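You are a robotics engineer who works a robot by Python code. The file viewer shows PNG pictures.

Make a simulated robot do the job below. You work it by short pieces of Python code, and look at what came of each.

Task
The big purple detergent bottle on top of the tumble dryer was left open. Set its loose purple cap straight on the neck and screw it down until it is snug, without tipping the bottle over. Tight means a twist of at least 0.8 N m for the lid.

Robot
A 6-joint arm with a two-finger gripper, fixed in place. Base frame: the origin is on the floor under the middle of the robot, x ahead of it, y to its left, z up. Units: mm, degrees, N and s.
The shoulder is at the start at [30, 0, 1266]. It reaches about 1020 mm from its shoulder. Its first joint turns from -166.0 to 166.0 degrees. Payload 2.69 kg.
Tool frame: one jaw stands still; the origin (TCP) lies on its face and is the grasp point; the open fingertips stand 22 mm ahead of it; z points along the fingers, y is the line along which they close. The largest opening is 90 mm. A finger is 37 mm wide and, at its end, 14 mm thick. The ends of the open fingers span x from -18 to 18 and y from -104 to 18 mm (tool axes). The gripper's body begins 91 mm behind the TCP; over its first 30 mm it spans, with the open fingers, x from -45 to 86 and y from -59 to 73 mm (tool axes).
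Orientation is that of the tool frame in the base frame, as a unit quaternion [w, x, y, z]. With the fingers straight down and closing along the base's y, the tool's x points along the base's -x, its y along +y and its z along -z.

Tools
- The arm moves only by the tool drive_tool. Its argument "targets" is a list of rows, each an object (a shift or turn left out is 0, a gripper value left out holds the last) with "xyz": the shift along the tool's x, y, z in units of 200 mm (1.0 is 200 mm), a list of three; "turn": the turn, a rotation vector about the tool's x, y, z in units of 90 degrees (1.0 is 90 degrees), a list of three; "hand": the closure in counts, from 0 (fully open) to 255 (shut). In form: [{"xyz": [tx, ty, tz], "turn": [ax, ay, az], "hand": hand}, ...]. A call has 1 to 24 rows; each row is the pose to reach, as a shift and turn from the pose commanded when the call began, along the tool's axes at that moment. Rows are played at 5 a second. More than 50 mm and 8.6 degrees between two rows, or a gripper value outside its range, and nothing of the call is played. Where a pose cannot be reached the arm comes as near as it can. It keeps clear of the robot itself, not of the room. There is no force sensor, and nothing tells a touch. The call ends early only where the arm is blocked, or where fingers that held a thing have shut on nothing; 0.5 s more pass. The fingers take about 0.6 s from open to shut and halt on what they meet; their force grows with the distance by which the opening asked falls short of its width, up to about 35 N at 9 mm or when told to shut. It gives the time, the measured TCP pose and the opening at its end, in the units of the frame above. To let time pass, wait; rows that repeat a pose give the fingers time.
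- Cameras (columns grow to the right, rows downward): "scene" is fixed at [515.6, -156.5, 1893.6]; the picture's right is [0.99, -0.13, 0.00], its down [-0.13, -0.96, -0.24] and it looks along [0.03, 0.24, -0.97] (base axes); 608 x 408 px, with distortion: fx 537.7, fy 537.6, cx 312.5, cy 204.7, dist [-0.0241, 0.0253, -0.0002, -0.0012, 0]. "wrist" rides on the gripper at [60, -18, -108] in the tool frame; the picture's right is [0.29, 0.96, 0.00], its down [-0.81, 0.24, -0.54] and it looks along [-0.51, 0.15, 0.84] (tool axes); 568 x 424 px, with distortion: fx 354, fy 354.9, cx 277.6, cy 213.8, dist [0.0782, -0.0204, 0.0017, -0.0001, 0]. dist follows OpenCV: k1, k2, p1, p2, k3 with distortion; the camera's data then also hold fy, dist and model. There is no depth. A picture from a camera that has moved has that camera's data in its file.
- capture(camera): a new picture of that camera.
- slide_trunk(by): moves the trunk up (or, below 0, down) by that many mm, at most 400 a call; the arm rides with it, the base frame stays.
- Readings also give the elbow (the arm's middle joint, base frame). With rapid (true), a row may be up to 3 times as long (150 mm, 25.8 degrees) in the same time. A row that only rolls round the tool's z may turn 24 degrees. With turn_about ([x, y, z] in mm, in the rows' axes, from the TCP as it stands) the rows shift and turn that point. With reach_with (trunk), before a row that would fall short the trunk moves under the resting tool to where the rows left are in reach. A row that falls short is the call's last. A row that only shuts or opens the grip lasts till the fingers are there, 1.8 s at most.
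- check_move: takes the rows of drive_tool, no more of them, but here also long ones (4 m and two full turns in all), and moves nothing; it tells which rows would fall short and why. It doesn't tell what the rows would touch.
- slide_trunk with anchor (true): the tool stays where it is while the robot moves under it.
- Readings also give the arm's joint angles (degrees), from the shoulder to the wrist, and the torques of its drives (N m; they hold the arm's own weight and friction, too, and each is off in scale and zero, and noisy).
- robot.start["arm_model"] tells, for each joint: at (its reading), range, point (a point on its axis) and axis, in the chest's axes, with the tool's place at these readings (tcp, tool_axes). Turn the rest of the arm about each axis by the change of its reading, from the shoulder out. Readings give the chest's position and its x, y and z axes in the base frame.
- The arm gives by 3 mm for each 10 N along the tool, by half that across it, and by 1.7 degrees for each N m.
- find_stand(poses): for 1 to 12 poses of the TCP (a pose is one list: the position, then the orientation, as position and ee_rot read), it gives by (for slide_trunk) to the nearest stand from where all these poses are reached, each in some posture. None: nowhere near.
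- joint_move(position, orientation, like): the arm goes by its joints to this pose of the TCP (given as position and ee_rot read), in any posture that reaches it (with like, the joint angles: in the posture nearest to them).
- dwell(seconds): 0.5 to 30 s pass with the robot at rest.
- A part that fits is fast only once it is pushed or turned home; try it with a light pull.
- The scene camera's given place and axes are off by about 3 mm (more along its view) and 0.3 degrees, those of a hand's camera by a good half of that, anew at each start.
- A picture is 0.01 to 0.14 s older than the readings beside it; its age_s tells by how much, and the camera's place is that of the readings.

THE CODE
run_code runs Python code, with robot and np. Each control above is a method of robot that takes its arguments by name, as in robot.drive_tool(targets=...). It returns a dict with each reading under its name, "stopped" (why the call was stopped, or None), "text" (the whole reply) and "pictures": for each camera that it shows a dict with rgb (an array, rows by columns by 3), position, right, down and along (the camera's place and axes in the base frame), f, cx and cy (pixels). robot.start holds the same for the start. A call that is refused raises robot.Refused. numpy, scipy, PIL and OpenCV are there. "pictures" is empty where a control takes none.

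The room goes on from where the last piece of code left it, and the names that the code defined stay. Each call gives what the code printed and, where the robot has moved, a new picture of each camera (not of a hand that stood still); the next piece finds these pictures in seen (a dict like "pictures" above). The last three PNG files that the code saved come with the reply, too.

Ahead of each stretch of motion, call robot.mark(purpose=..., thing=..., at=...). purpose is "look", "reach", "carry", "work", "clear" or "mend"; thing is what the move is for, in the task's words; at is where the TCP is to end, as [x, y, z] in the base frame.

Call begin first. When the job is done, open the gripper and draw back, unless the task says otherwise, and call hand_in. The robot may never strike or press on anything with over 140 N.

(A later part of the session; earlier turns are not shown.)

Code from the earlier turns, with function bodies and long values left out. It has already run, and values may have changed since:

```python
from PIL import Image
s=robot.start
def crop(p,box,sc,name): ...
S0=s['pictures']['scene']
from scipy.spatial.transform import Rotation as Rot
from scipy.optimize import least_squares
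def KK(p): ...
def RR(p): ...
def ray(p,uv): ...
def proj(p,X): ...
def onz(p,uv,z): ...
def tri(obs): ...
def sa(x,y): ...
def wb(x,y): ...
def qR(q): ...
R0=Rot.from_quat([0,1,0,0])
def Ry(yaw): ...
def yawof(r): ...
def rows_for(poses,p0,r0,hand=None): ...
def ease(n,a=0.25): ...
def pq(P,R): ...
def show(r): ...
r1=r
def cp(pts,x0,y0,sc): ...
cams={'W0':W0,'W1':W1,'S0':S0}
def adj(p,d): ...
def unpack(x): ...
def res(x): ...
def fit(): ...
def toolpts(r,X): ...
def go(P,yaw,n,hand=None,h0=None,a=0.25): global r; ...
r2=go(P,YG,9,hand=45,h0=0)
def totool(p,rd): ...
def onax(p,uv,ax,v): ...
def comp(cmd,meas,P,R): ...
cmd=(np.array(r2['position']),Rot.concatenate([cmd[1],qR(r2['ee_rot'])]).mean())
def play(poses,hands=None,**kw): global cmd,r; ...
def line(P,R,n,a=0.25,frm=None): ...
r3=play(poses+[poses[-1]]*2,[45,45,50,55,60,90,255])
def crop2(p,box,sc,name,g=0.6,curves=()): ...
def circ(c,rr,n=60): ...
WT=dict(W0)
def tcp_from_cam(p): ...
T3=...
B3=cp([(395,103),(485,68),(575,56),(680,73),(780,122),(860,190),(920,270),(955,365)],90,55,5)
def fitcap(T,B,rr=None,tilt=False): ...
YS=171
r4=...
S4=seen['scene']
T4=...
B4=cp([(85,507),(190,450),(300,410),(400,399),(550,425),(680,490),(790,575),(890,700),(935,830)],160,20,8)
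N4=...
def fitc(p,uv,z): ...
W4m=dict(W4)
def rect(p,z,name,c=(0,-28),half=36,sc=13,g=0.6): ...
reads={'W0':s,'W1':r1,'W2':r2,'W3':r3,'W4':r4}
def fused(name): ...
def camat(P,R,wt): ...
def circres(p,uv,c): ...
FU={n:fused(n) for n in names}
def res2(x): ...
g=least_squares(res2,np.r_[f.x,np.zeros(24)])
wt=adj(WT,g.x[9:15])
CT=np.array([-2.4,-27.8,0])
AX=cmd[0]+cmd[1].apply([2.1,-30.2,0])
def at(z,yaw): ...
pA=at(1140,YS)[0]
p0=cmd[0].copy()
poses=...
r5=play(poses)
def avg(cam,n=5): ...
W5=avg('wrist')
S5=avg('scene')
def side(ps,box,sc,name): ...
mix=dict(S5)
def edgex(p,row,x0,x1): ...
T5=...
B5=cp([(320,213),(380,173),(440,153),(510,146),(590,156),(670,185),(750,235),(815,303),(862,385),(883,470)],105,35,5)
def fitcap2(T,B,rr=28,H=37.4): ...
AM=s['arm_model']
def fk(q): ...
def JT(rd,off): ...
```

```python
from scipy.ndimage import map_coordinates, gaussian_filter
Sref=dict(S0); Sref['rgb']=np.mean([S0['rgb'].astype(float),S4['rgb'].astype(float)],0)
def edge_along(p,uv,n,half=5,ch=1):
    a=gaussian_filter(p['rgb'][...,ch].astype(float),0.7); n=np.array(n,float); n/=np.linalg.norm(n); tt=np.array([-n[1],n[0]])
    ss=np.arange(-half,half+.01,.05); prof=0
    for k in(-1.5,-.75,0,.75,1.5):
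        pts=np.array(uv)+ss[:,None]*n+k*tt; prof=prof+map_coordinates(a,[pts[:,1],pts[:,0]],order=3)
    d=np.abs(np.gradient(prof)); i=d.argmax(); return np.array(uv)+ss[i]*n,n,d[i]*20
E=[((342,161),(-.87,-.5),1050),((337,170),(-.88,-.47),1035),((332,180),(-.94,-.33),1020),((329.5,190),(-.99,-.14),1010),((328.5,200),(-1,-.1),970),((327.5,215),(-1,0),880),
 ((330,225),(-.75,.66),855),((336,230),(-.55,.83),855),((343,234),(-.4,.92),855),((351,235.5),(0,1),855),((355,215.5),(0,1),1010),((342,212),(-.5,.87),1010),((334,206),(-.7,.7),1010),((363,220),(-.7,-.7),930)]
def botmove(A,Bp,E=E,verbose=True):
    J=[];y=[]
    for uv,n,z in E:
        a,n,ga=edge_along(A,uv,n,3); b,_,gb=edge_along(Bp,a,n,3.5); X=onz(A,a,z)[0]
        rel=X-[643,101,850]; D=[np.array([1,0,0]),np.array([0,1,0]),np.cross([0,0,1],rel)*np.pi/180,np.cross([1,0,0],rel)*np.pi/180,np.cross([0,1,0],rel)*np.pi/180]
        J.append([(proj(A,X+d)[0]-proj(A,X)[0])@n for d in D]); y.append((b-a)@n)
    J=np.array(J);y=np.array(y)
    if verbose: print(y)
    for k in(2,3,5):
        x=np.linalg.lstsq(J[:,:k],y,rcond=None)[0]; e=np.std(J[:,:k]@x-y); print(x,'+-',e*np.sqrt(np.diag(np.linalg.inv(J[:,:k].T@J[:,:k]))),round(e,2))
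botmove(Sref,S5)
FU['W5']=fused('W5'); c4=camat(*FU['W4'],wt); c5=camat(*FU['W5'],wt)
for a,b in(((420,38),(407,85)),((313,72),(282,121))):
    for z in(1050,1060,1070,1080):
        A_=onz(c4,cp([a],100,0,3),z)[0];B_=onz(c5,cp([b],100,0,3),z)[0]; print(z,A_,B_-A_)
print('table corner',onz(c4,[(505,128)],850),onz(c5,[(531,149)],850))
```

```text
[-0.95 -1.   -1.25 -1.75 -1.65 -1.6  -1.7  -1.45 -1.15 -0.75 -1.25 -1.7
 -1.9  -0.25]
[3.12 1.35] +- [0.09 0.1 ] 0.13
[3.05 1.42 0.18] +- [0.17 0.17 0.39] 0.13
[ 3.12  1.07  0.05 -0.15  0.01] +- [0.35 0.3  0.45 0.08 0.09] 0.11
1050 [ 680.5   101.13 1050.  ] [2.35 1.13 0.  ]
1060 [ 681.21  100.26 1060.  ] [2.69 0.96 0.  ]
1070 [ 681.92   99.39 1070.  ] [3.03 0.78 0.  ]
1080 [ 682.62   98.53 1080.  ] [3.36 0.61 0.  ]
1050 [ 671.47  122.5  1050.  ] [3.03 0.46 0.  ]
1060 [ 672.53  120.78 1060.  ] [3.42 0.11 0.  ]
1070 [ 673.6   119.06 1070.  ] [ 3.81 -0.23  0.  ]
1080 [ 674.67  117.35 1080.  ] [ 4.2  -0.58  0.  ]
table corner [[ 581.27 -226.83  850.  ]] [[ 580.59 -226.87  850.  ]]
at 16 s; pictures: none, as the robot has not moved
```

```python
free=[s,r1,r2,r4]
def feats(rd):
    q=np.radians(rd['joint angles']); return np.sin(q[1]),np.sin(q[1]+q[3])
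def force(rd):
    a,b=feats(rd); a4,b4=feats(r4); t=np.array(rd['joint torques'])
    d2=t[1]-(-25.84-24.6*(a-a4)-9.2*(b-b4)); d4=t[3]-(-8.47-9.2*(b-b4)); d6=t[5]+.31
    return dict(Fz=round((d2*.62+d4*.34)/(.62**2+.34**2),1),d1=round(t[0]+.35,2),d2=round(d2,2),d4=round(d4,2),d5=round(t[4]-.06,2),d6=round(d6,2),t7=t[6])
def pf(rd): print(' ',{k:float(v) for k,v in force(rd).items()})
for rd in free+[r5]: pf(rd)
robot.mark(purpose='mend',thing='purple cap',at=at(1147,YS)[0].tolist())
r6=play([at(1143.5,YS),at(1147,YS)]); pf(r6)
W6=avg('wrist');S6=avg('scene');cams['W6']=W6;reads['W6']=r6
crop2(W6,(105,35,305,255),5,'a.png'); botmove(Sref,S6); print(fused('W6')[0])
```

```text
{'Fz': 0.1, 'd1': -0.05, 'd2': 0.04, 'd4': 0.06, 'd5': -0.04, 'd6': 0.0, 't7': -0.05}
  {'Fz': -0.1, 'd1': -0.2, 'd2': 0.03, 'd4': -0.18, 'd5': -0.01, 'd6': 0.02, 't7': 0.04}
  {'Fz': -1.2, 'd1': 0.25, 'd2': -0.97, 'd4': 0.08, 'd5': -0.04, 'd6': 0.02, 't7': 0.08}
  {'Fz': 0.0, 'd1': -0.03, 'd2': 0.0, 'd4': 0.0, 'd5': 0.06, 'd6': -0.01, 't7': 0.0}
  {'Fz': 13.0, 'd1': -0.86, 'd2': 7.9, 'd4': 4.73, 'd5': 0.23, 'd6': 0.1, 't7': -0.09}
None t 16.4 pos [643.7, 74.1, 1145.1] ypr [171.05  -0.11  -0.12] w 55.7 
 q [-7.0, 37.6, 0.0, 86.3, -0.2, 55.7, -163.8] 
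 tau [0.01, -28.22, -0.41, -7.32, 0.18, 0.34, -0.15]
 meas-cmd [ 2.19  0.13 -1.9 ] [-0.12 -0.11  0.05]
  {'Fz': -1.4, 'd1': 0.36, 'd2': -1.54, 'd4': 0.73, 'd5': 0.12, 'd6': 0.65, 't7': -0.15}
[-1.05 -1.   -1.25 -1.75 -1.65 -1.6  -1.7  -1.4  -1.1  -0.7  -1.2  -1.6
 -1.9  -0.35]
[3.12 1.23] +- [0.08 0.1 ] 0.13
[3.09 1.26 0.09] +- [0.17 0.17 0.39] 0.13
[ 3.29  0.84 -0.16 -0.17 -0.02] +- [0.34 0.29 0.44 0.08 0.09] 0.11
[ 643.12   74.1  1145.72]
at 16 s; pictures: scene, wrist, a.png
```

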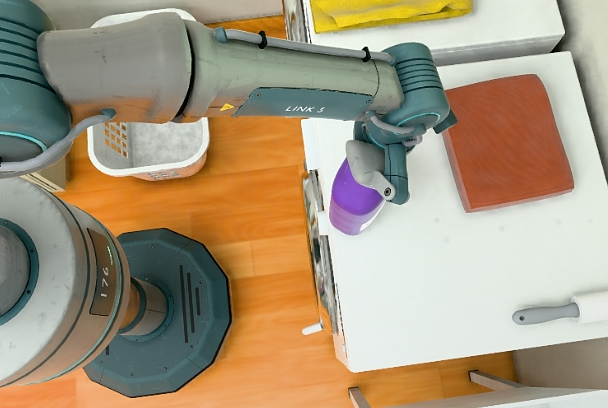

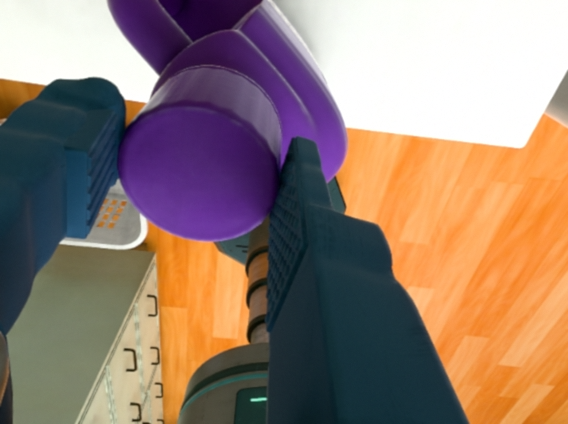

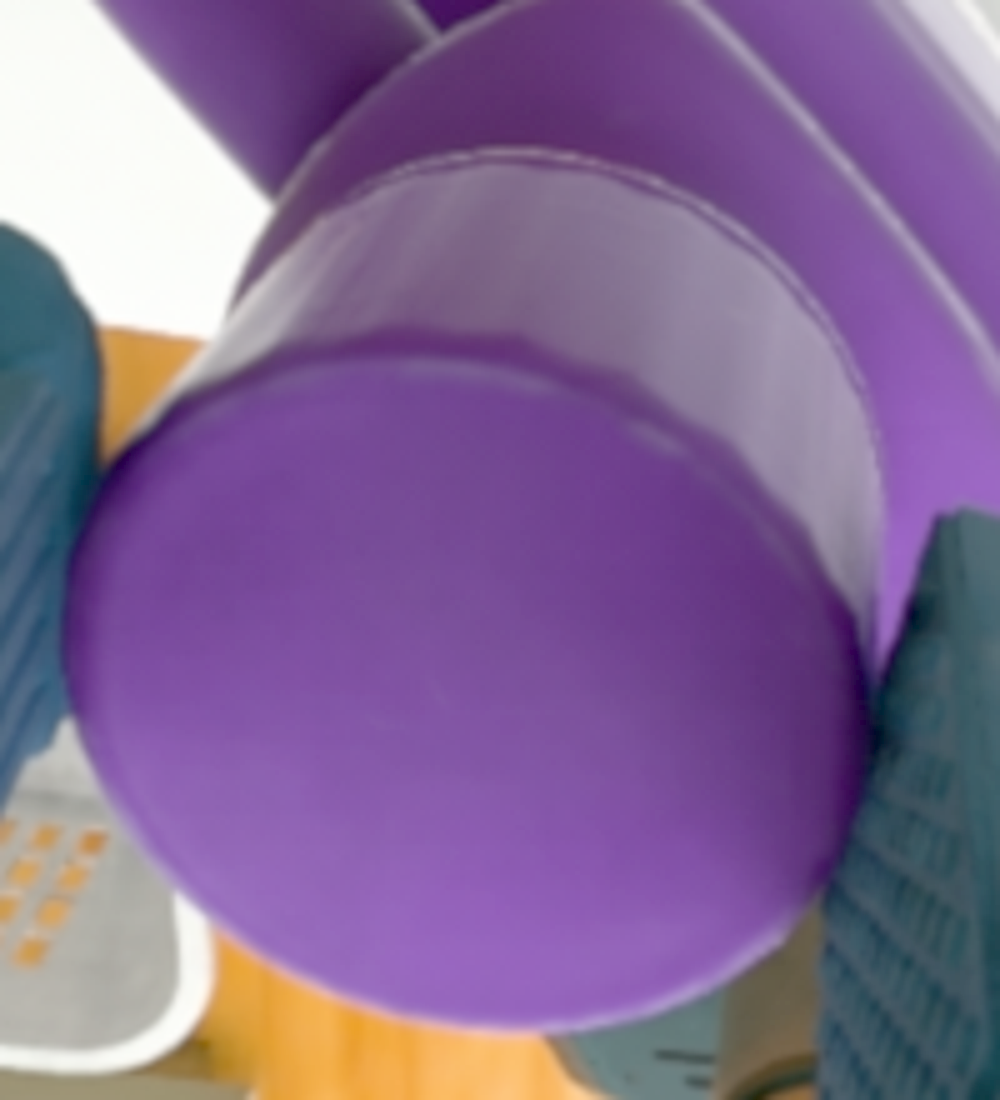

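```python
robot.mark(purpose='mend',thing='purple cap',at=at(1151,YS)[0].tolist())
r7=play([at(1151,YS)]); pf(r7)
W7=avg('wrist');S7=avg('scene');cams['W7']=W7;reads['W7']=r7
crop2(W7,(105,35,305,255),5,'a.png'); botmove(Sref,S7); print(fused('W7')[0])
```

```text
None t 17.0 pos [641.9, 75.4, 1151.5] ypr [170.94  -0.11  -0.12] w 55.7 
 q [-7.0, 37.1, 0.0, 86.3, -0.2, 56.2, -163.8] 
 tau [0.4, -27.16, -0.77, -7.57, -0.02, 0.46, -0.1]
 meas-cmd [0.39 1.43 0.5 ] [-0.12 -0.11 -0.06]
  {'Fz': -0.4, 'd1': 0.75, 'd2': -0.61, 'd4': 0.53, 'd5': -0.08, 'd6': 0.77, 't7': -0.1}
[-0.55 -0.6  -0.95 -1.25 -1.3  -1.6  -1.55 -1.4  -1.15 -0.75 -1.15 -1.5
 -1.5  -0.2 ]
[2.56 1.42] +- [0.1  0.11] 0.15
[2.2  1.76 0.95] +- [0.16 0.16 0.36] 0.12
[ 3.06  1.06  0.15 -0.17 -0.23] +- [0.27 0.23 0.35 0.06 0.07] 0.09
[ 641.71   74.9  1151.33]
at 17 s; pictures: scene, wrist, a.png
```

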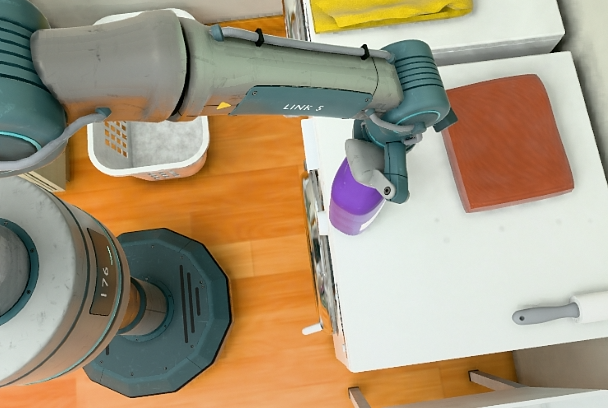

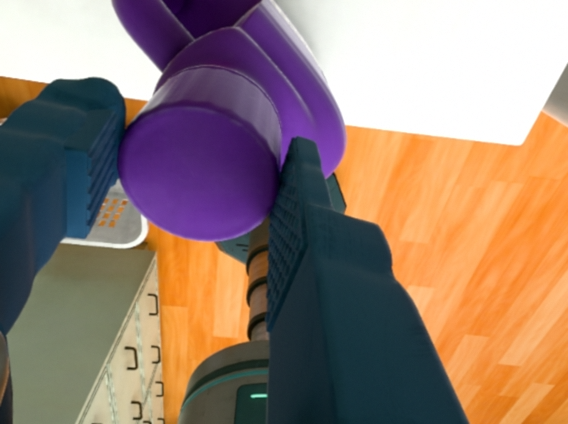

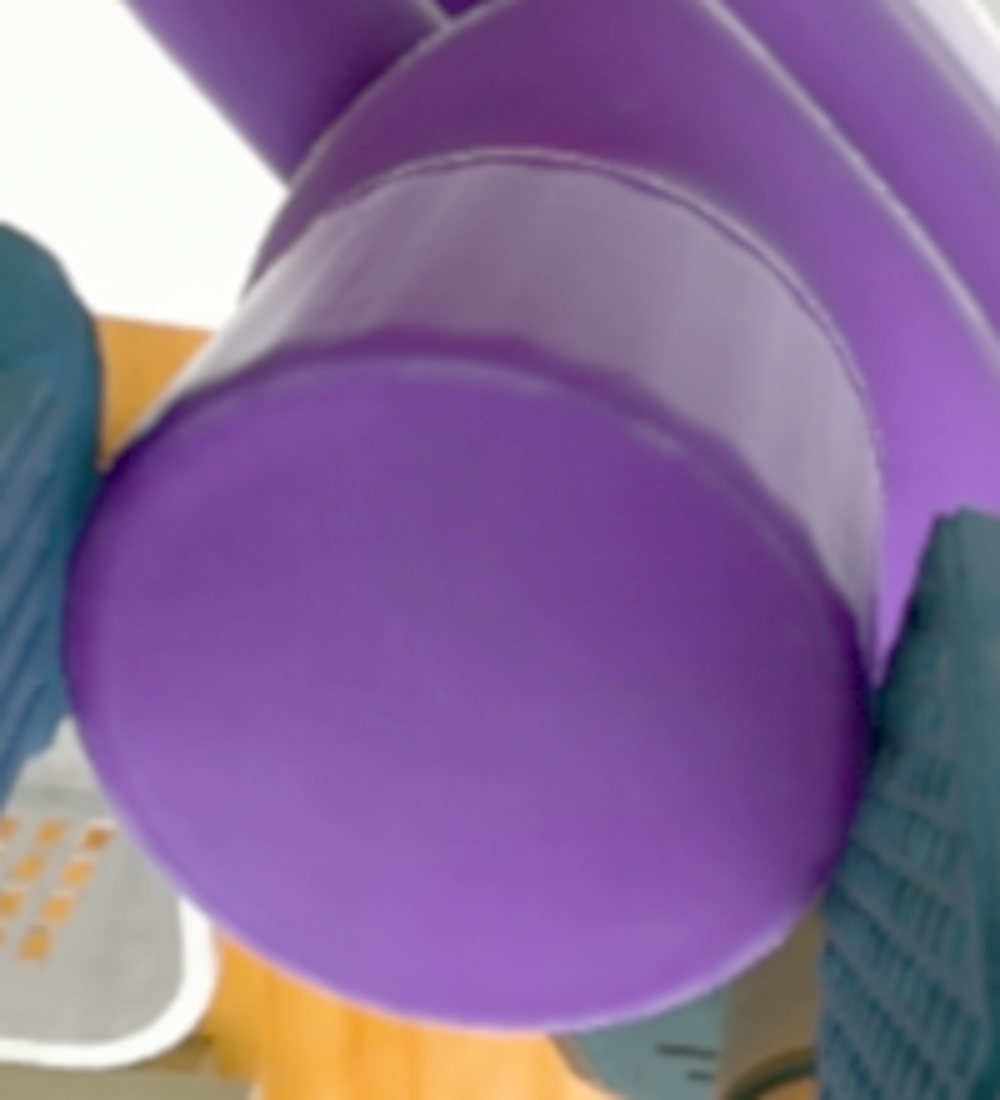

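```python
CB=np.array([0.8,-28.0,41.5]); Rc=Rot.from_rotvec([0.6,5.2,0],degrees=True)
def capat(xy,z,yaw):
    R=Ry(yaw)*Rc.inv(); return (np.array([xy[0],xy[1],z])-R.apply(CB),R)
cb=cmd[0]+cmd[1].apply(CB); print(cb)
XY=cb[:2].copy()
tg=capat(XY,1122,YS)
robot.mark(purpose='mend',thing='purple cap',at=tg[0].tolist())
r8=play(line(*tg,3)); pf(r8)
W8=avg('wrist');S8=avg('scene');cams['W8']=W8;reads['W8']=r8
crop2(W8,(105,35,305,255),5,'a.png'); botmove(Sref,S8); print(fused('W8')[0])
crop2(W8,(150,30,300,140),8,'b.png')
```

```text
[ 646.68  101.5  1109.5 ]
None t 17.9 pos [645.4, 73.5, 1163.3] ypr [170.8    5.14   0.41] w 55.7 
 q [-6.4, 39.8, 0.0, 79.6, 1.1, 65.5, -164.8] 
 tau [0.57, -28.12, -1.35, -8.54, 0.11, -0.07, -0.1]
 meas-cmd [ 0.1  -0.31 -0.39] [ 0.18 -0.09 -0.19]
  {'Fz': -0.5, 'd1': 0.92, 'd2': -0.33, 'd4': -0.11, 'd5': 0.05, 'd6': 0.24, 't7': -0.1}
[-1.25 -1.35 -1.5  -1.9  -1.75 -1.6  -1.55 -1.4  -1.15 -0.6  -1.1  -1.6
 -1.9  -0.4 ]
[3.32 1.  ] +- [0.08 0.1 ] 0.13
[ 3.43  0.89 -0.29] +- [0.17 0.17 0.38] 0.13
[ 3.05  0.9  -0.01 -0.08  0.14] +- [0.33 0.28 0.42 0.07 0.09] 0.11
[ 646.03   73.42 1162.95]
at 18 s; pictures: scene, wrist, a.png, b.png
```

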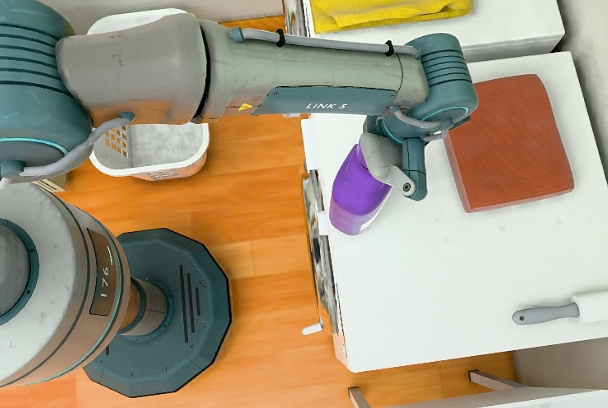

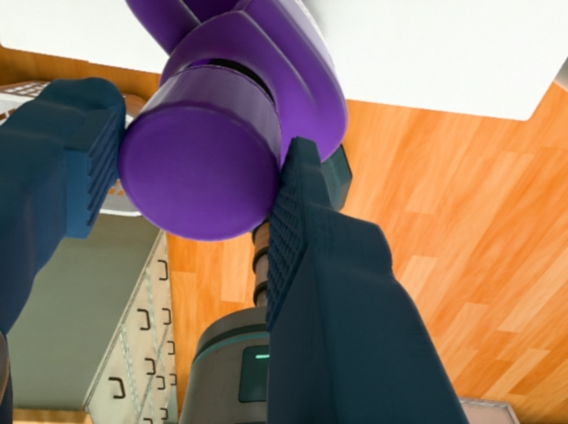

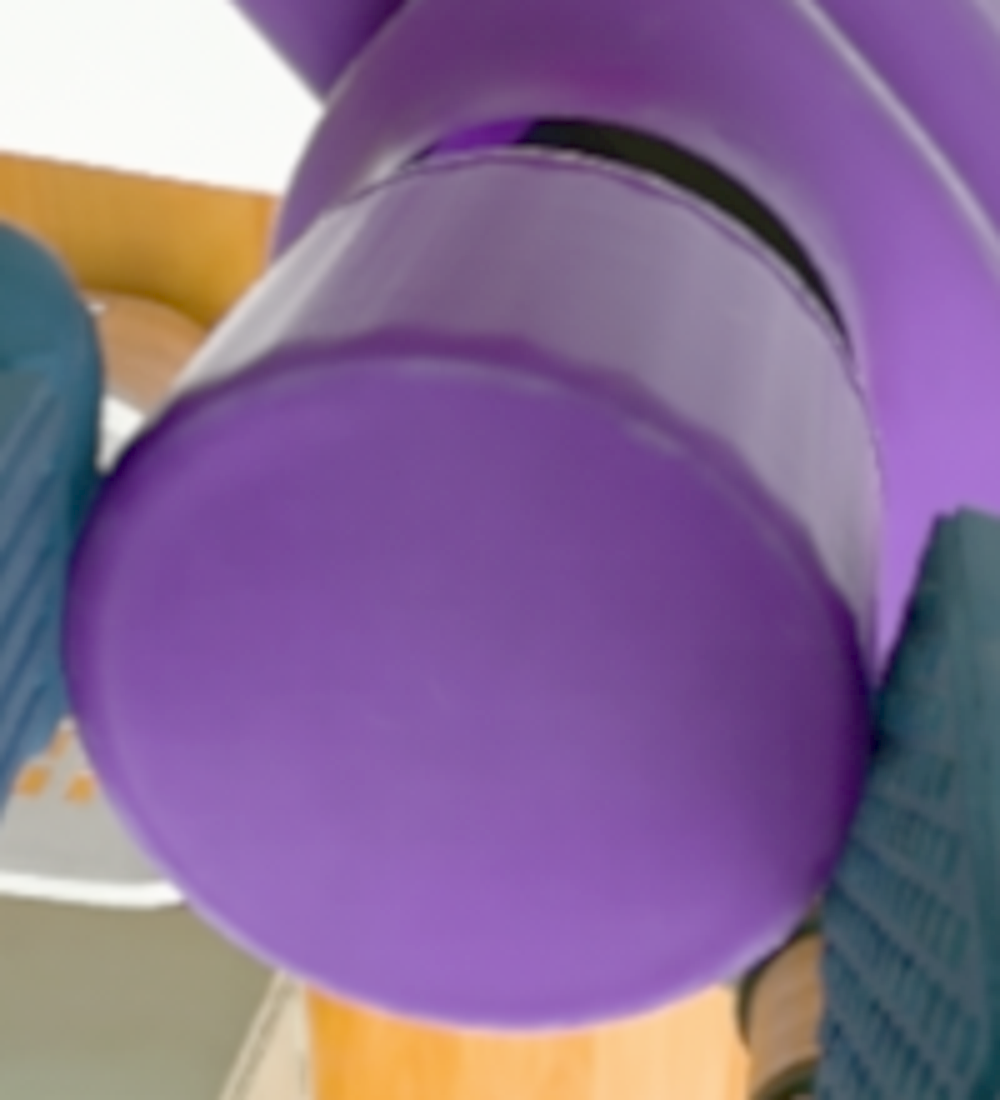

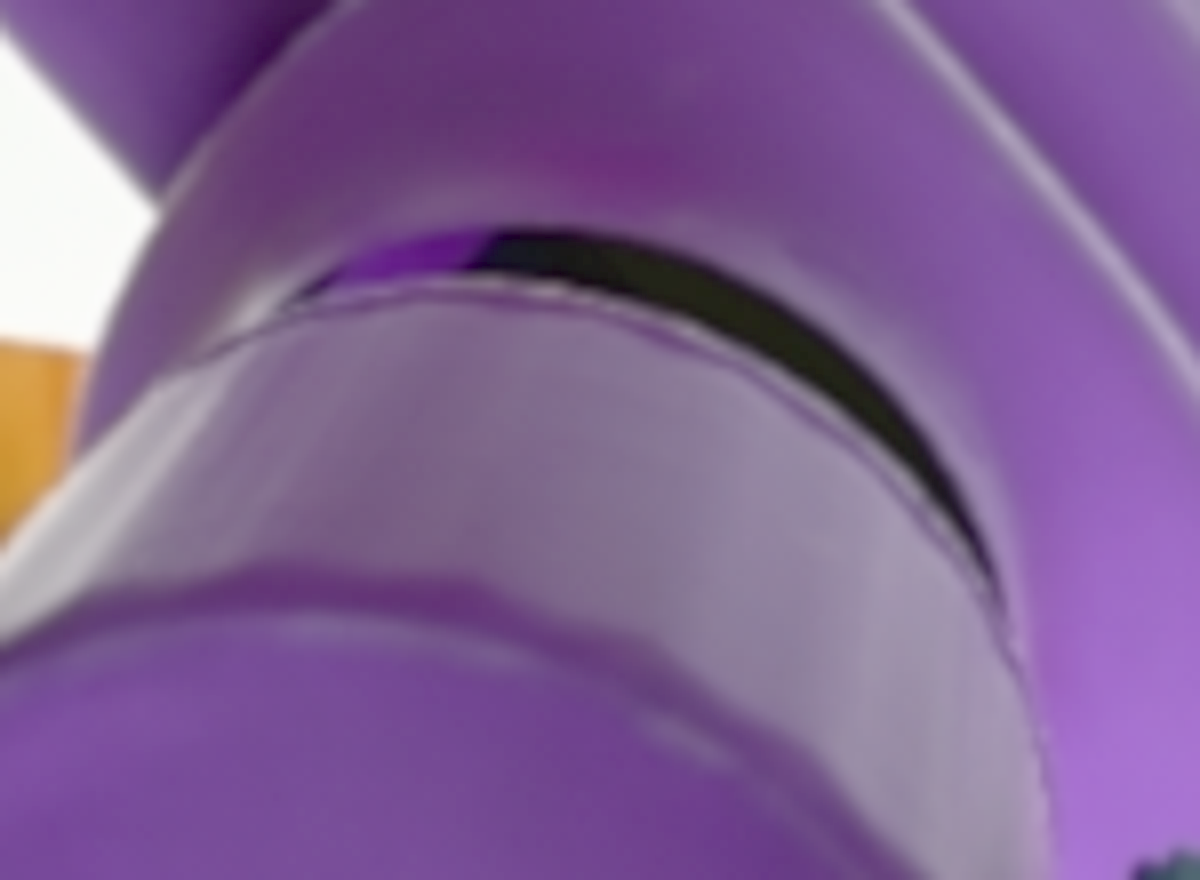

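```python
N8=cp([(290,300),(350,262),(420,238),(490,228),(560,229),(640,243),(720,275),(800,325),(870,390),(930,465),(975,540),(1000,605)],150,30,8)
B8=cp([(160,385),(220,343),(310,303),(400,280),(480,274),(560,282),(640,302),(720,337),(800,385),(880,452),(950,532),(1000,620),(1030,700),(1048,780)],150,30,8)
FU['W8']=fused('W8'); c8=camat(*FU['W8'],wt)
def fitcr(p,uv,z,rr):
    X=onz(p,uv,z)[:,:2]; g=least_squares(lambda x:np.linalg.norm(X-x[:2],axis=1)-rr,[646,101]); return g.x,round(np.std(g.fun),2)
for z in(1100,1103,1106,1110): print('neck',z,fitc(c8,N8,z),fitcr(c8,N8,z,25.5),'| W4',fitc(c4,N4,z)[0])
for z in(1119,1121.5,1124): print('cap',z,fitc(c8,B8,z),fitcr(c8,B8,z,28.2))
print(FU['W8'][0]+FU['W8'][1].apply(CB))
for z in(1158,1160,1162): print('top',z,fitc(c8,T5,z))
side([S4,S5,S7,S8],(322,140,392,240),5,'a.png')
```

```text
neck 1100 (array([644.95, 102.22,  26.42]), np.float64(0.16926593023288258)) (array([645.99, 101.92]), np.float64(0.23)) | W4 [642.94 101.54  25.52]
neck 1103 (array([646.25, 101.83,  25.94]), np.float64(0.16618941494003397)) (array([646.75, 101.69]), np.float64(0.18)) | W4 [643.77 101.21  25.14]
neck 1106 (array([647.54, 101.44,  25.46]), np.float64(0.16311289964719286)) (array([647.5 , 101.45]), np.float64(0.16)) | W4 [644.59 100.88  24.76]
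neck 1110 (array([649.27, 100.91,  24.82]), np.float64(0.15901087925672636)) (array([648.52, 101.13]), np.float64(0.19)) | W4 [645.69 100.44  24.25]
cap 1119 (array([646.08, 101.35,  28.03]), np.float64(0.09507596271876878)) (array([645.88, 101.41]), np.float64(0.1))
cap 1121.5 (array([647.28, 101.  ,  27.55]), np.float64(0.0934485756099971)) (array([646.54, 101.23]), np.float64(0.16))
cap 1124 (array([648.48, 100.64,  27.07]), np.float64(0.0918211885012453)) (array([647.2 , 101.04]), np.float64(0.24))
[ 647.55  101.26 1121.36]
top 1158 (array([645.5 , 101.32,  28.52]), np.float64(0.36820099131685663))
top 1160 (array([646.82, 100.93,  27.99]), np.float64(0.36132233992150575))
top 1162 (array([648.14, 100.55,  27.46]), np.float64(0.3544436885261689))
at 18 s; pictures: a.png
```

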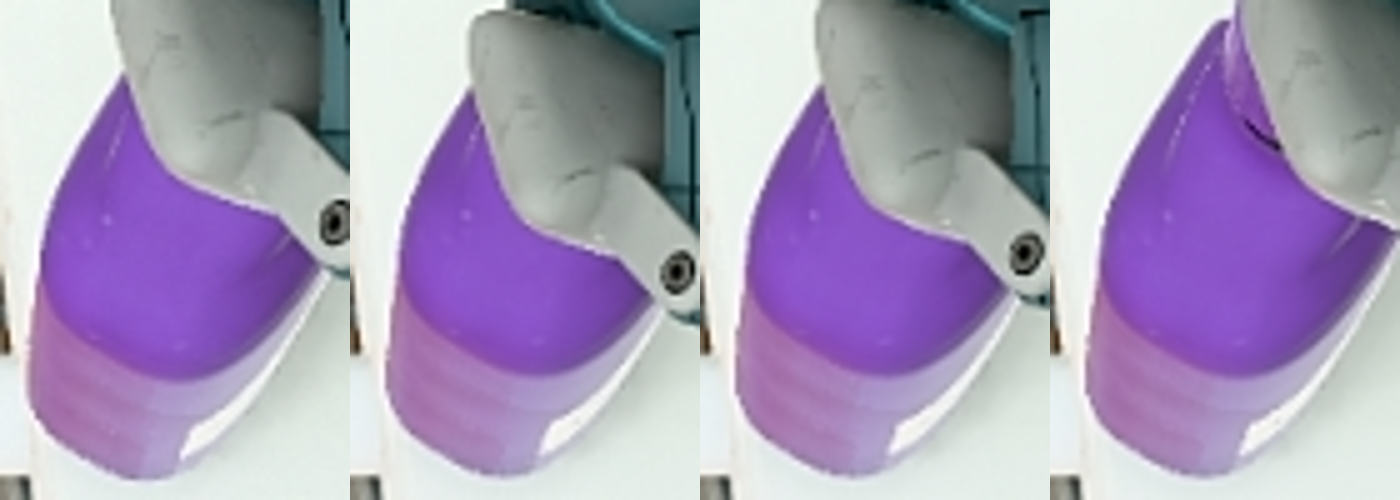

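```python
S8=avg('scene',10); sc_=adj(S0,g.x[15:21])
crop2(S8,(345,135,395,185),20,'a.png',g=0.8)
crop2(S8,(345,135,395,185),20,'b.png',g=0.8,curves=[(proj(sc_,circ([646.4,101.9,1102.8],25.5)),(0,255,0)),(proj(sc_,circ([646.3,101.3,1120.5],28.2)),(255,0,0)),(proj(sc_,circ([646.3,101.1,1159],28.2)),(255,255,0))])
print(S8['rgb'][164:176,360:373,2])
```

```text
[[158 107 168 174 161 144 189 183 169 170 170 174 175]
 [170 131  81 166 164 154 137 195 172 170 172 169 176]
 [168 168 131  85 153 161 140 195 177 170 170 172 176]
 [170 167 167 118  89 120 131 164 186 171 172 172 174]
 [176 168 163 161 134  89  76  89 179 175 173 171 173]
 [182 174 166 162 159 146 104  50 126 182 175 166 172]
 [191 184 177 168 162 160 154 128 134 183 178 174 180]
 [192 188 185 176 169 163 161 153 146 181 187 179 180]
 [195 192 191 184 178 173 168 162 151 148 183 183 182]
 [197 195 191 189 185 179 174 170 164 142 175 189 184]
 [198 198 196 193 191 187 183 179 175 160 146 186 184]
 [200 199 198 197 195 190 188 185 181 175 157 156 196]]
at 18 s; pictures: a.png, b.png
```

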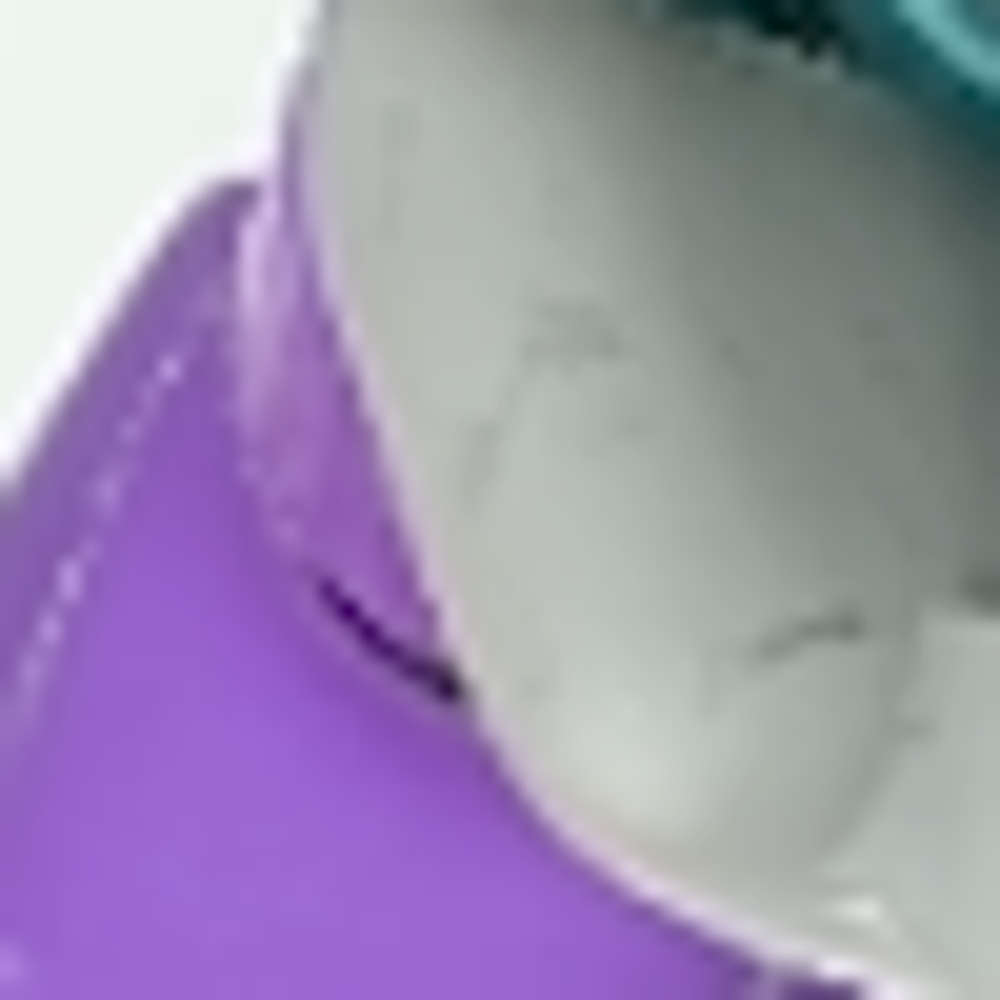

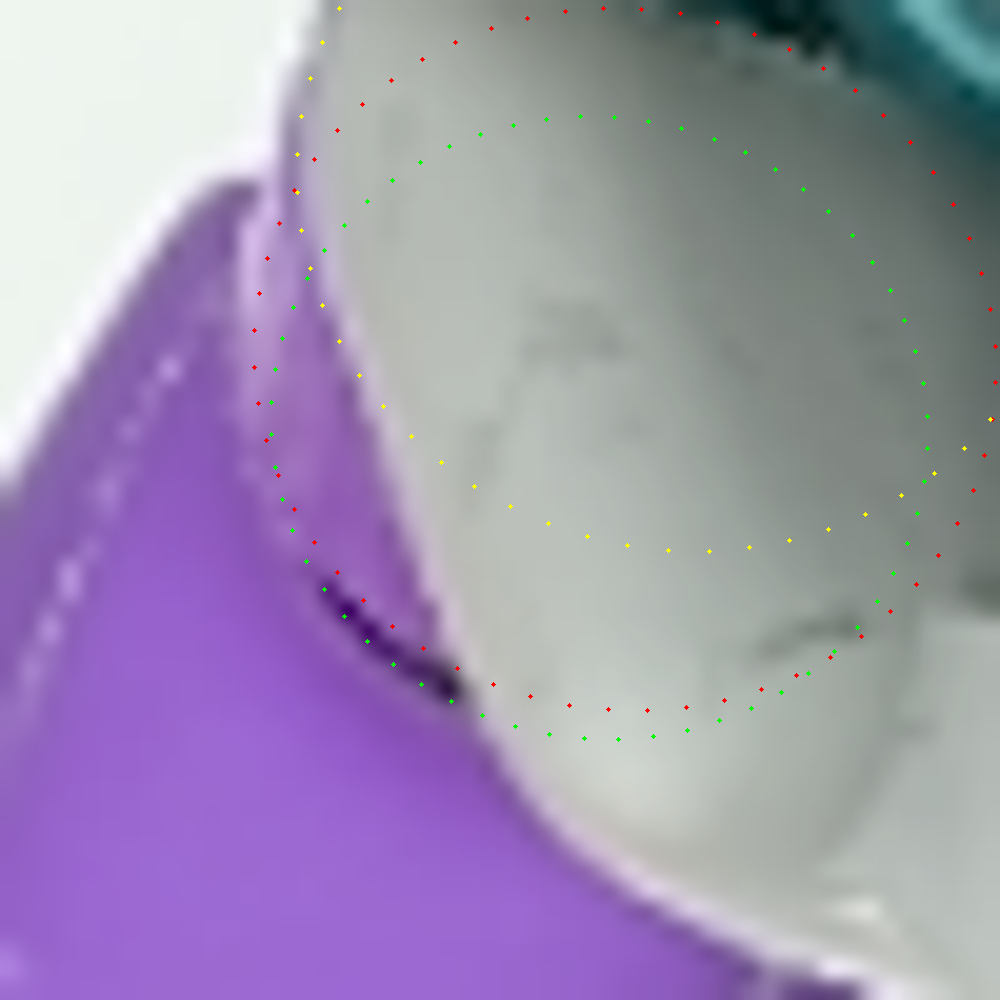

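```python
XY=XY+[0.8,0.4]
robot.mark(purpose='carry',thing='purple cap',at=capat(XY,1100,YS)[0].tolist())
r9=play([capat(XY,z,YS) for z in(1117,1111,1107.5,1105,1103.5,1102.2)]); pf(r9)
def look(tag,rd):
    w=avg('wrist',3);s_=avg('scene',4);cams['W'+tag]=w;cams['S'+tag]=s_;reads['W'+tag]=rd
    P_,R_=fused('W'+tag); print(' cap pt',P_+R_.apply(CB)); botmove(S8,s_)
    crop2(w,(105,35,305,255),5,'a.png',curves=[(T5,(0,255,0)),(B8,(255,0,0))]); side([S8,s_],(322,120,412,240),6,'b.png')
    return w,s_
E=[((u+1.7,v-.8),n,z) for (u,v),n,z in E]; botmove.__defaults__=(E,True)
W9,S9=look('9',r9)
```

```text
None t 19.5 pos [646.5, 73.8, 1143.7] ypr [170.79   4.89   0.62] w 55.7 
 q [-6.4, 41.1, 0.0, 80.5, 1.2, 63.0, -164.9] 
 tau [-0.69, -28.23, -0.59, -8.27, 0.04, -0.12, -0.07]
 meas-cmd [ 0.4  -0.41 -0.19] [ 0.39 -0.33 -0.2 ]
  {'Fz': -0.3, 'd1': -0.34, 'd2': -0.19, 'd4': -0.02, 'd5': -0.02, 'd6': 0.19, 't7': -0.07}
 cap pt [ 648.94  101.58 1101.67]
[ 0.1   0.15  0.05  0.1   0.05  0.    0.    0.05  0.   -0.05  0.    0.05
  0.05 -0.05]
[-0.11  0.03] +- [0.03 0.03] 0.04
[-0.22  0.13  0.31] +- [0.04 0.04 0.1 ] 0.04
[-0.07  0.05  0.18 -0.01 -0.05] +- [0.09 0.08 0.12 0.02 0.02] 0.03
at 19 s; pictures: scene, wrist, a.png, b.png
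```

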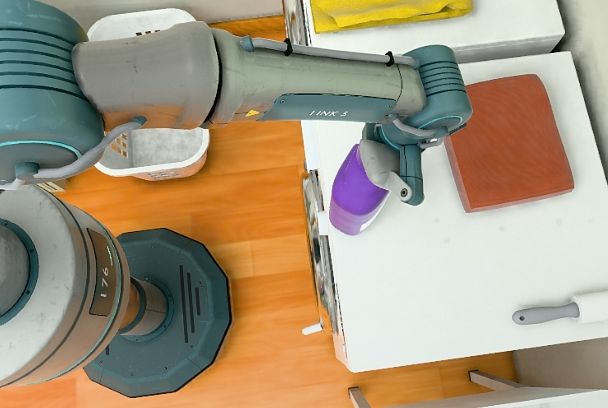

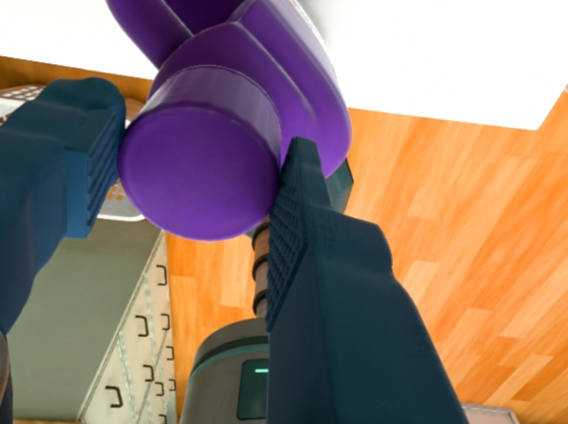

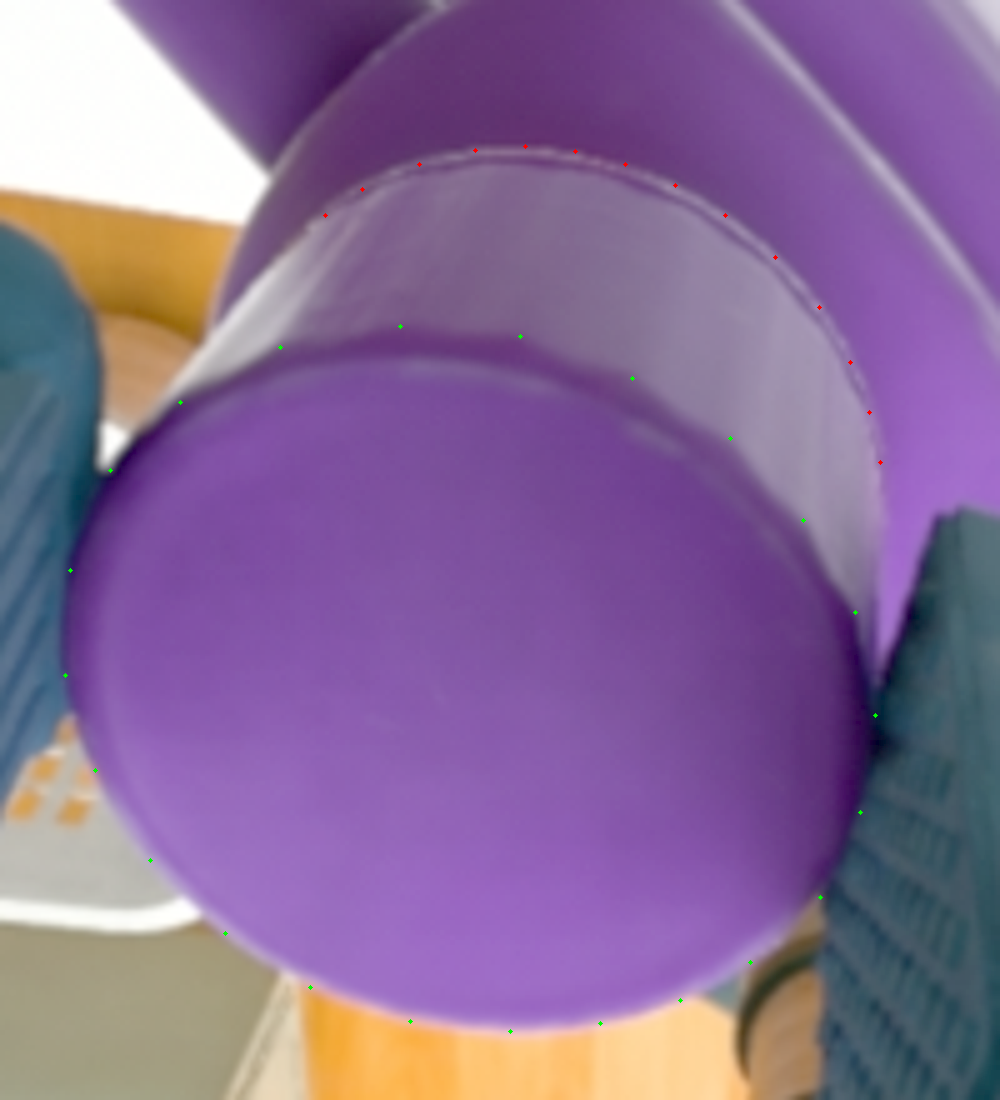

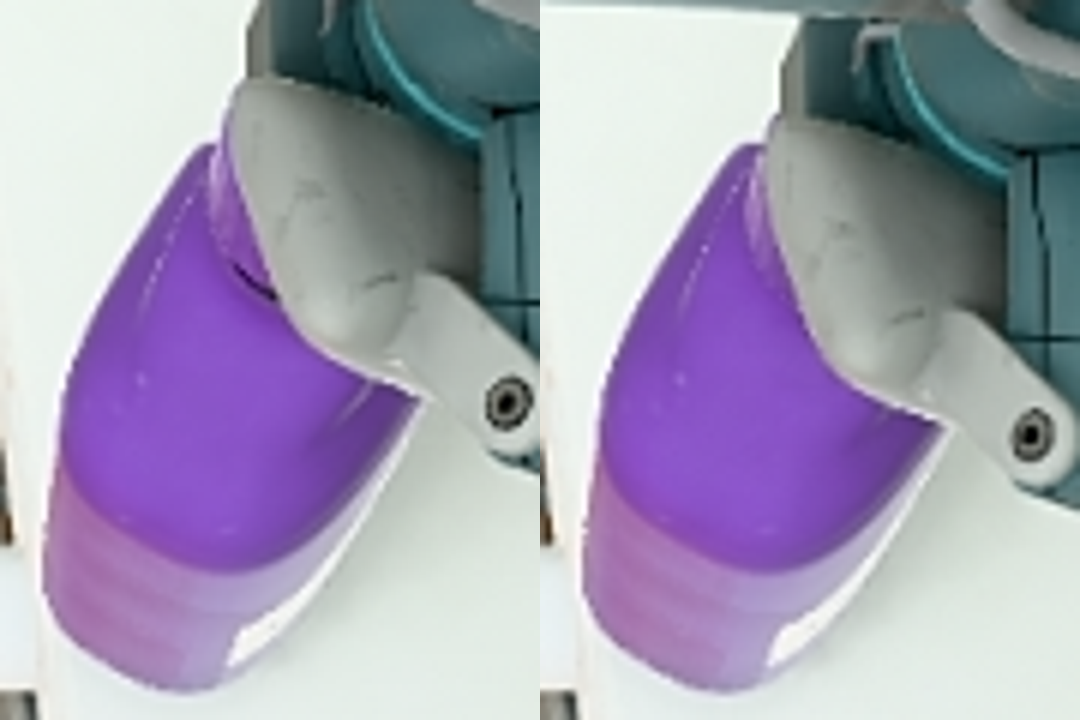

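```python
zc=1102.2
for i in range(6):
    zc-=2.5
    r10=play([capat(XY,zc,YS)]); pf(r10)
    if force(r10)['Fz']>2.5: break
print(zc)
W10,S10=look('10',r10)
```

```text
None t 19.8 pos [646.5, 73.8, 1143.7] ypr [170.79   4.89   0.62] w 55.7 
 q [-6.4, 41.2, 0.0, 80.4, 1.2, 63.0, -165.0] 
 tau [-1.04, -26.62, -0.04, -8.03, 0.42, -0.41, -0.1]
 meas-cmd [ 0.4  -0.41  2.31] [ 0.39 -0.33 -0.2 ]
  {'Fz': 1.9, 'd1': -0.69, 'd2': 1.45, 'd4': 0.22, 'd5': 0.36, 'd6': -0.1, 't7': -0.1}
None t 20.2 pos [646.5, 73.7, 1143.6] ypr [170.78   4.88   0.74] w 55.7 
 q [-6.4, 41.3, 0.0, 80.2, 1.3, 63.1, -165.1] 
 tau [-0.54, -22.6, -0.81, -6.29, 0.35, -0.79, -0.06]
 meas-cmd [ 0.4  -0.51  4.71] [ 0.5  -0.34 -0.21]
  {'Fz': 8.2, 'd1': -0.19, 'd2': 5.51, 'd4': 1.97, 'd5': 0.29, 'd6': -0.48, 't7': -0.06}
1097.2
 cap pt [ 648.97  101.58 1101.67]
[ 0.1   0.1   0.05  0.05  0.05  0.    0.    0.05  0.    0.    0.    0.05
  0.05 -0.05]
[-0.09  0.01] +- [0.02 0.03] 0.04
[-0.2   0.1   0.29] +- [0.03 0.03 0.07] 0.02
[-0.05  0.    0.16 -0.02 -0.04] +- [0.06 0.05 0.08 0.01 0.02] 0.02
at 20 s; pictures: scene, wrist, a.png, b.png
```

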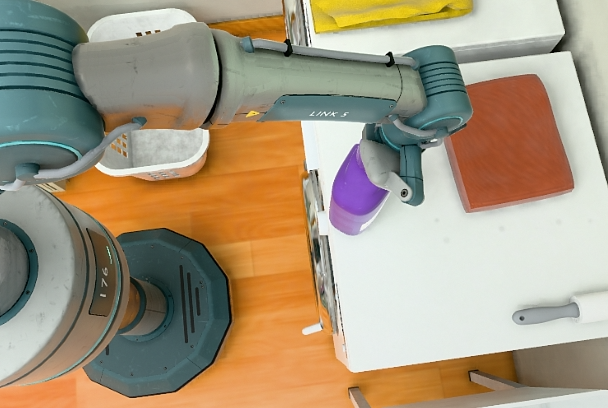

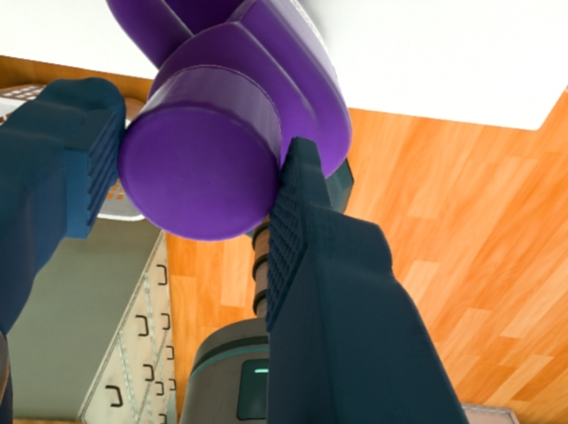

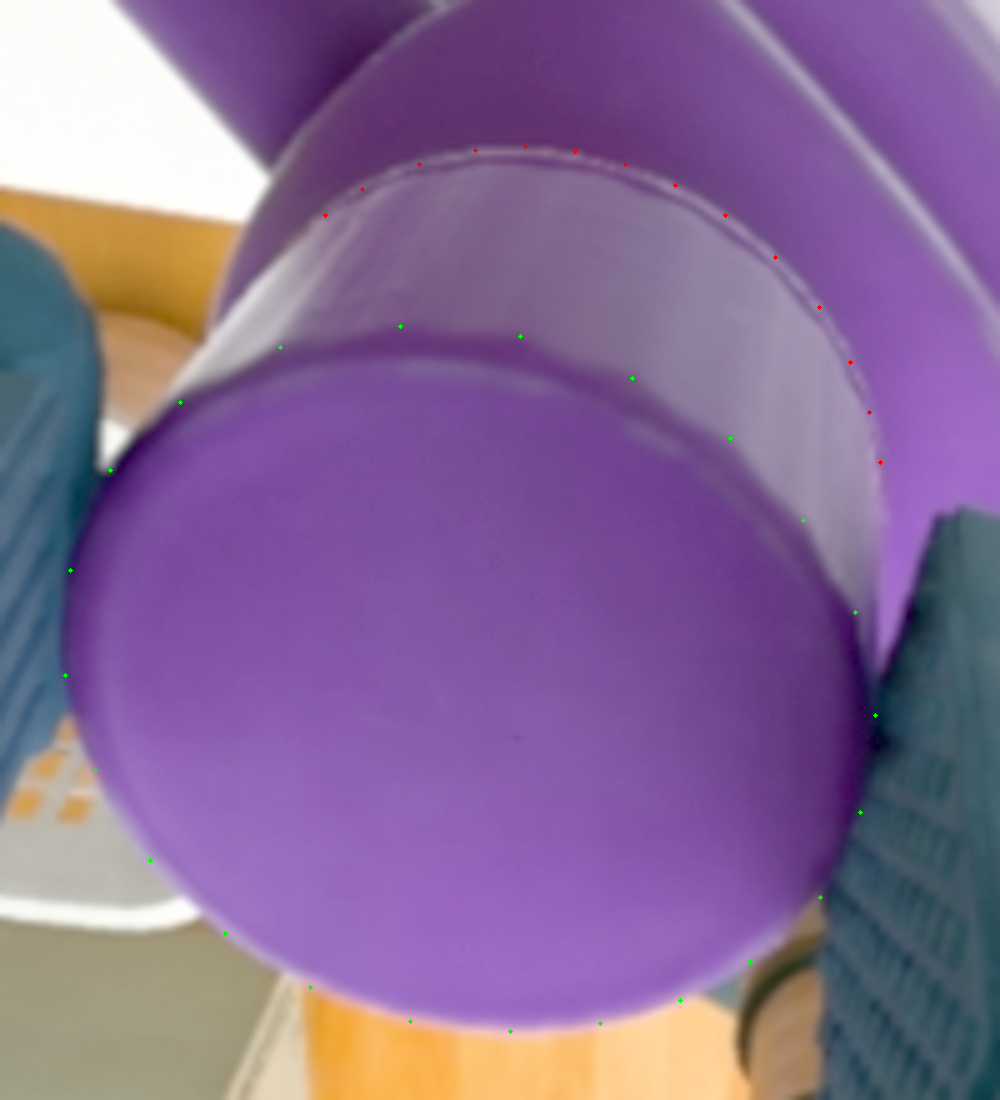

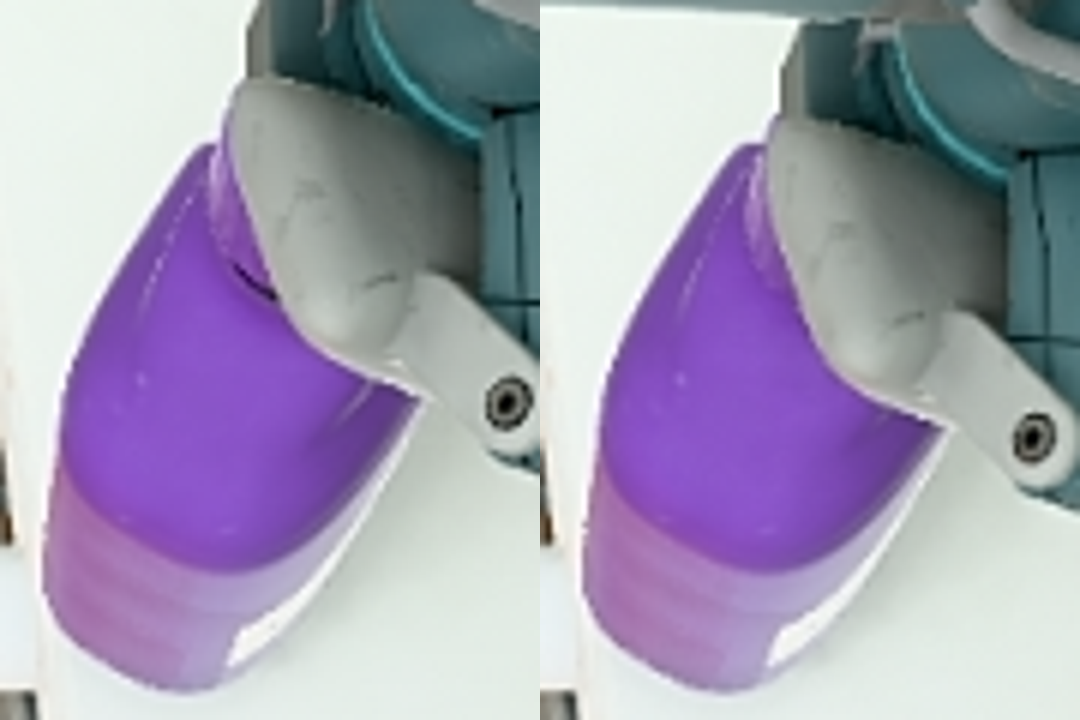

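```python
yaw=YS
def screw(dyaw,dz,n=None,dxy=(0,0),hand=None):
    global yaw,zc,XY
    n=n or int(np.ceil(abs(dyaw)/8.4))
    us=np.arange(1,n+1)/n
    poses=[capat(XY+np.array(dxy)*u,zc+dz*u,yaw-dyaw*u) for u in us]
    robot.mark(purpose='work',thing='purple cap',at=poses[-1][0].tolist())
    rd=play(poses); yaw-=dyaw; zc+=dz; XY=XY+dxy; pf(rd); return rd
r11=screw(100,-0.8)
W11,S11=look('11',r11)
```

```text
None t 23.0 pos [620.9, 109.4, 1141.3] ypr [71.41 -1.29  4.88] w 55.7 
 q [-8.5, 35.2, 0.0, 91.8, 6.0, 51.1, -66.4] 
 tau [1.2, -20.79, -1.1, -6.28, -0.28, -1.18, -0.08]
 meas-cmd [0.46 1.34 3.21] [-0.24 -0.2   0.34]
  {'Fz': 6.9, 'd1': 1.55, 'd2': 4.77, 'd4': 1.48, 'd5': -0.34, 'd6': -0.87, 't7': -0.08}
 cap pt [ 648.14  103.03 1100.16]
[ 0.95  1.4   1.65  1.05  1.7   0.8  -1.55 -1.75 -1.9  -2.7  -2.65 -2.1
 -2.    2.85]
[-0.28  5.05] +- [0.29 0.33] 0.45
[ 1.35  3.69 -4.5 ] +- [0.25 0.23 0.59] 0.2
[ 1.46  3.95 -4.53  0.15 -0.07] +- [0.54 0.44 0.71 0.12 0.14] 0.18
at 23 s; pictures: scene, wrist, a.png, b.png
```

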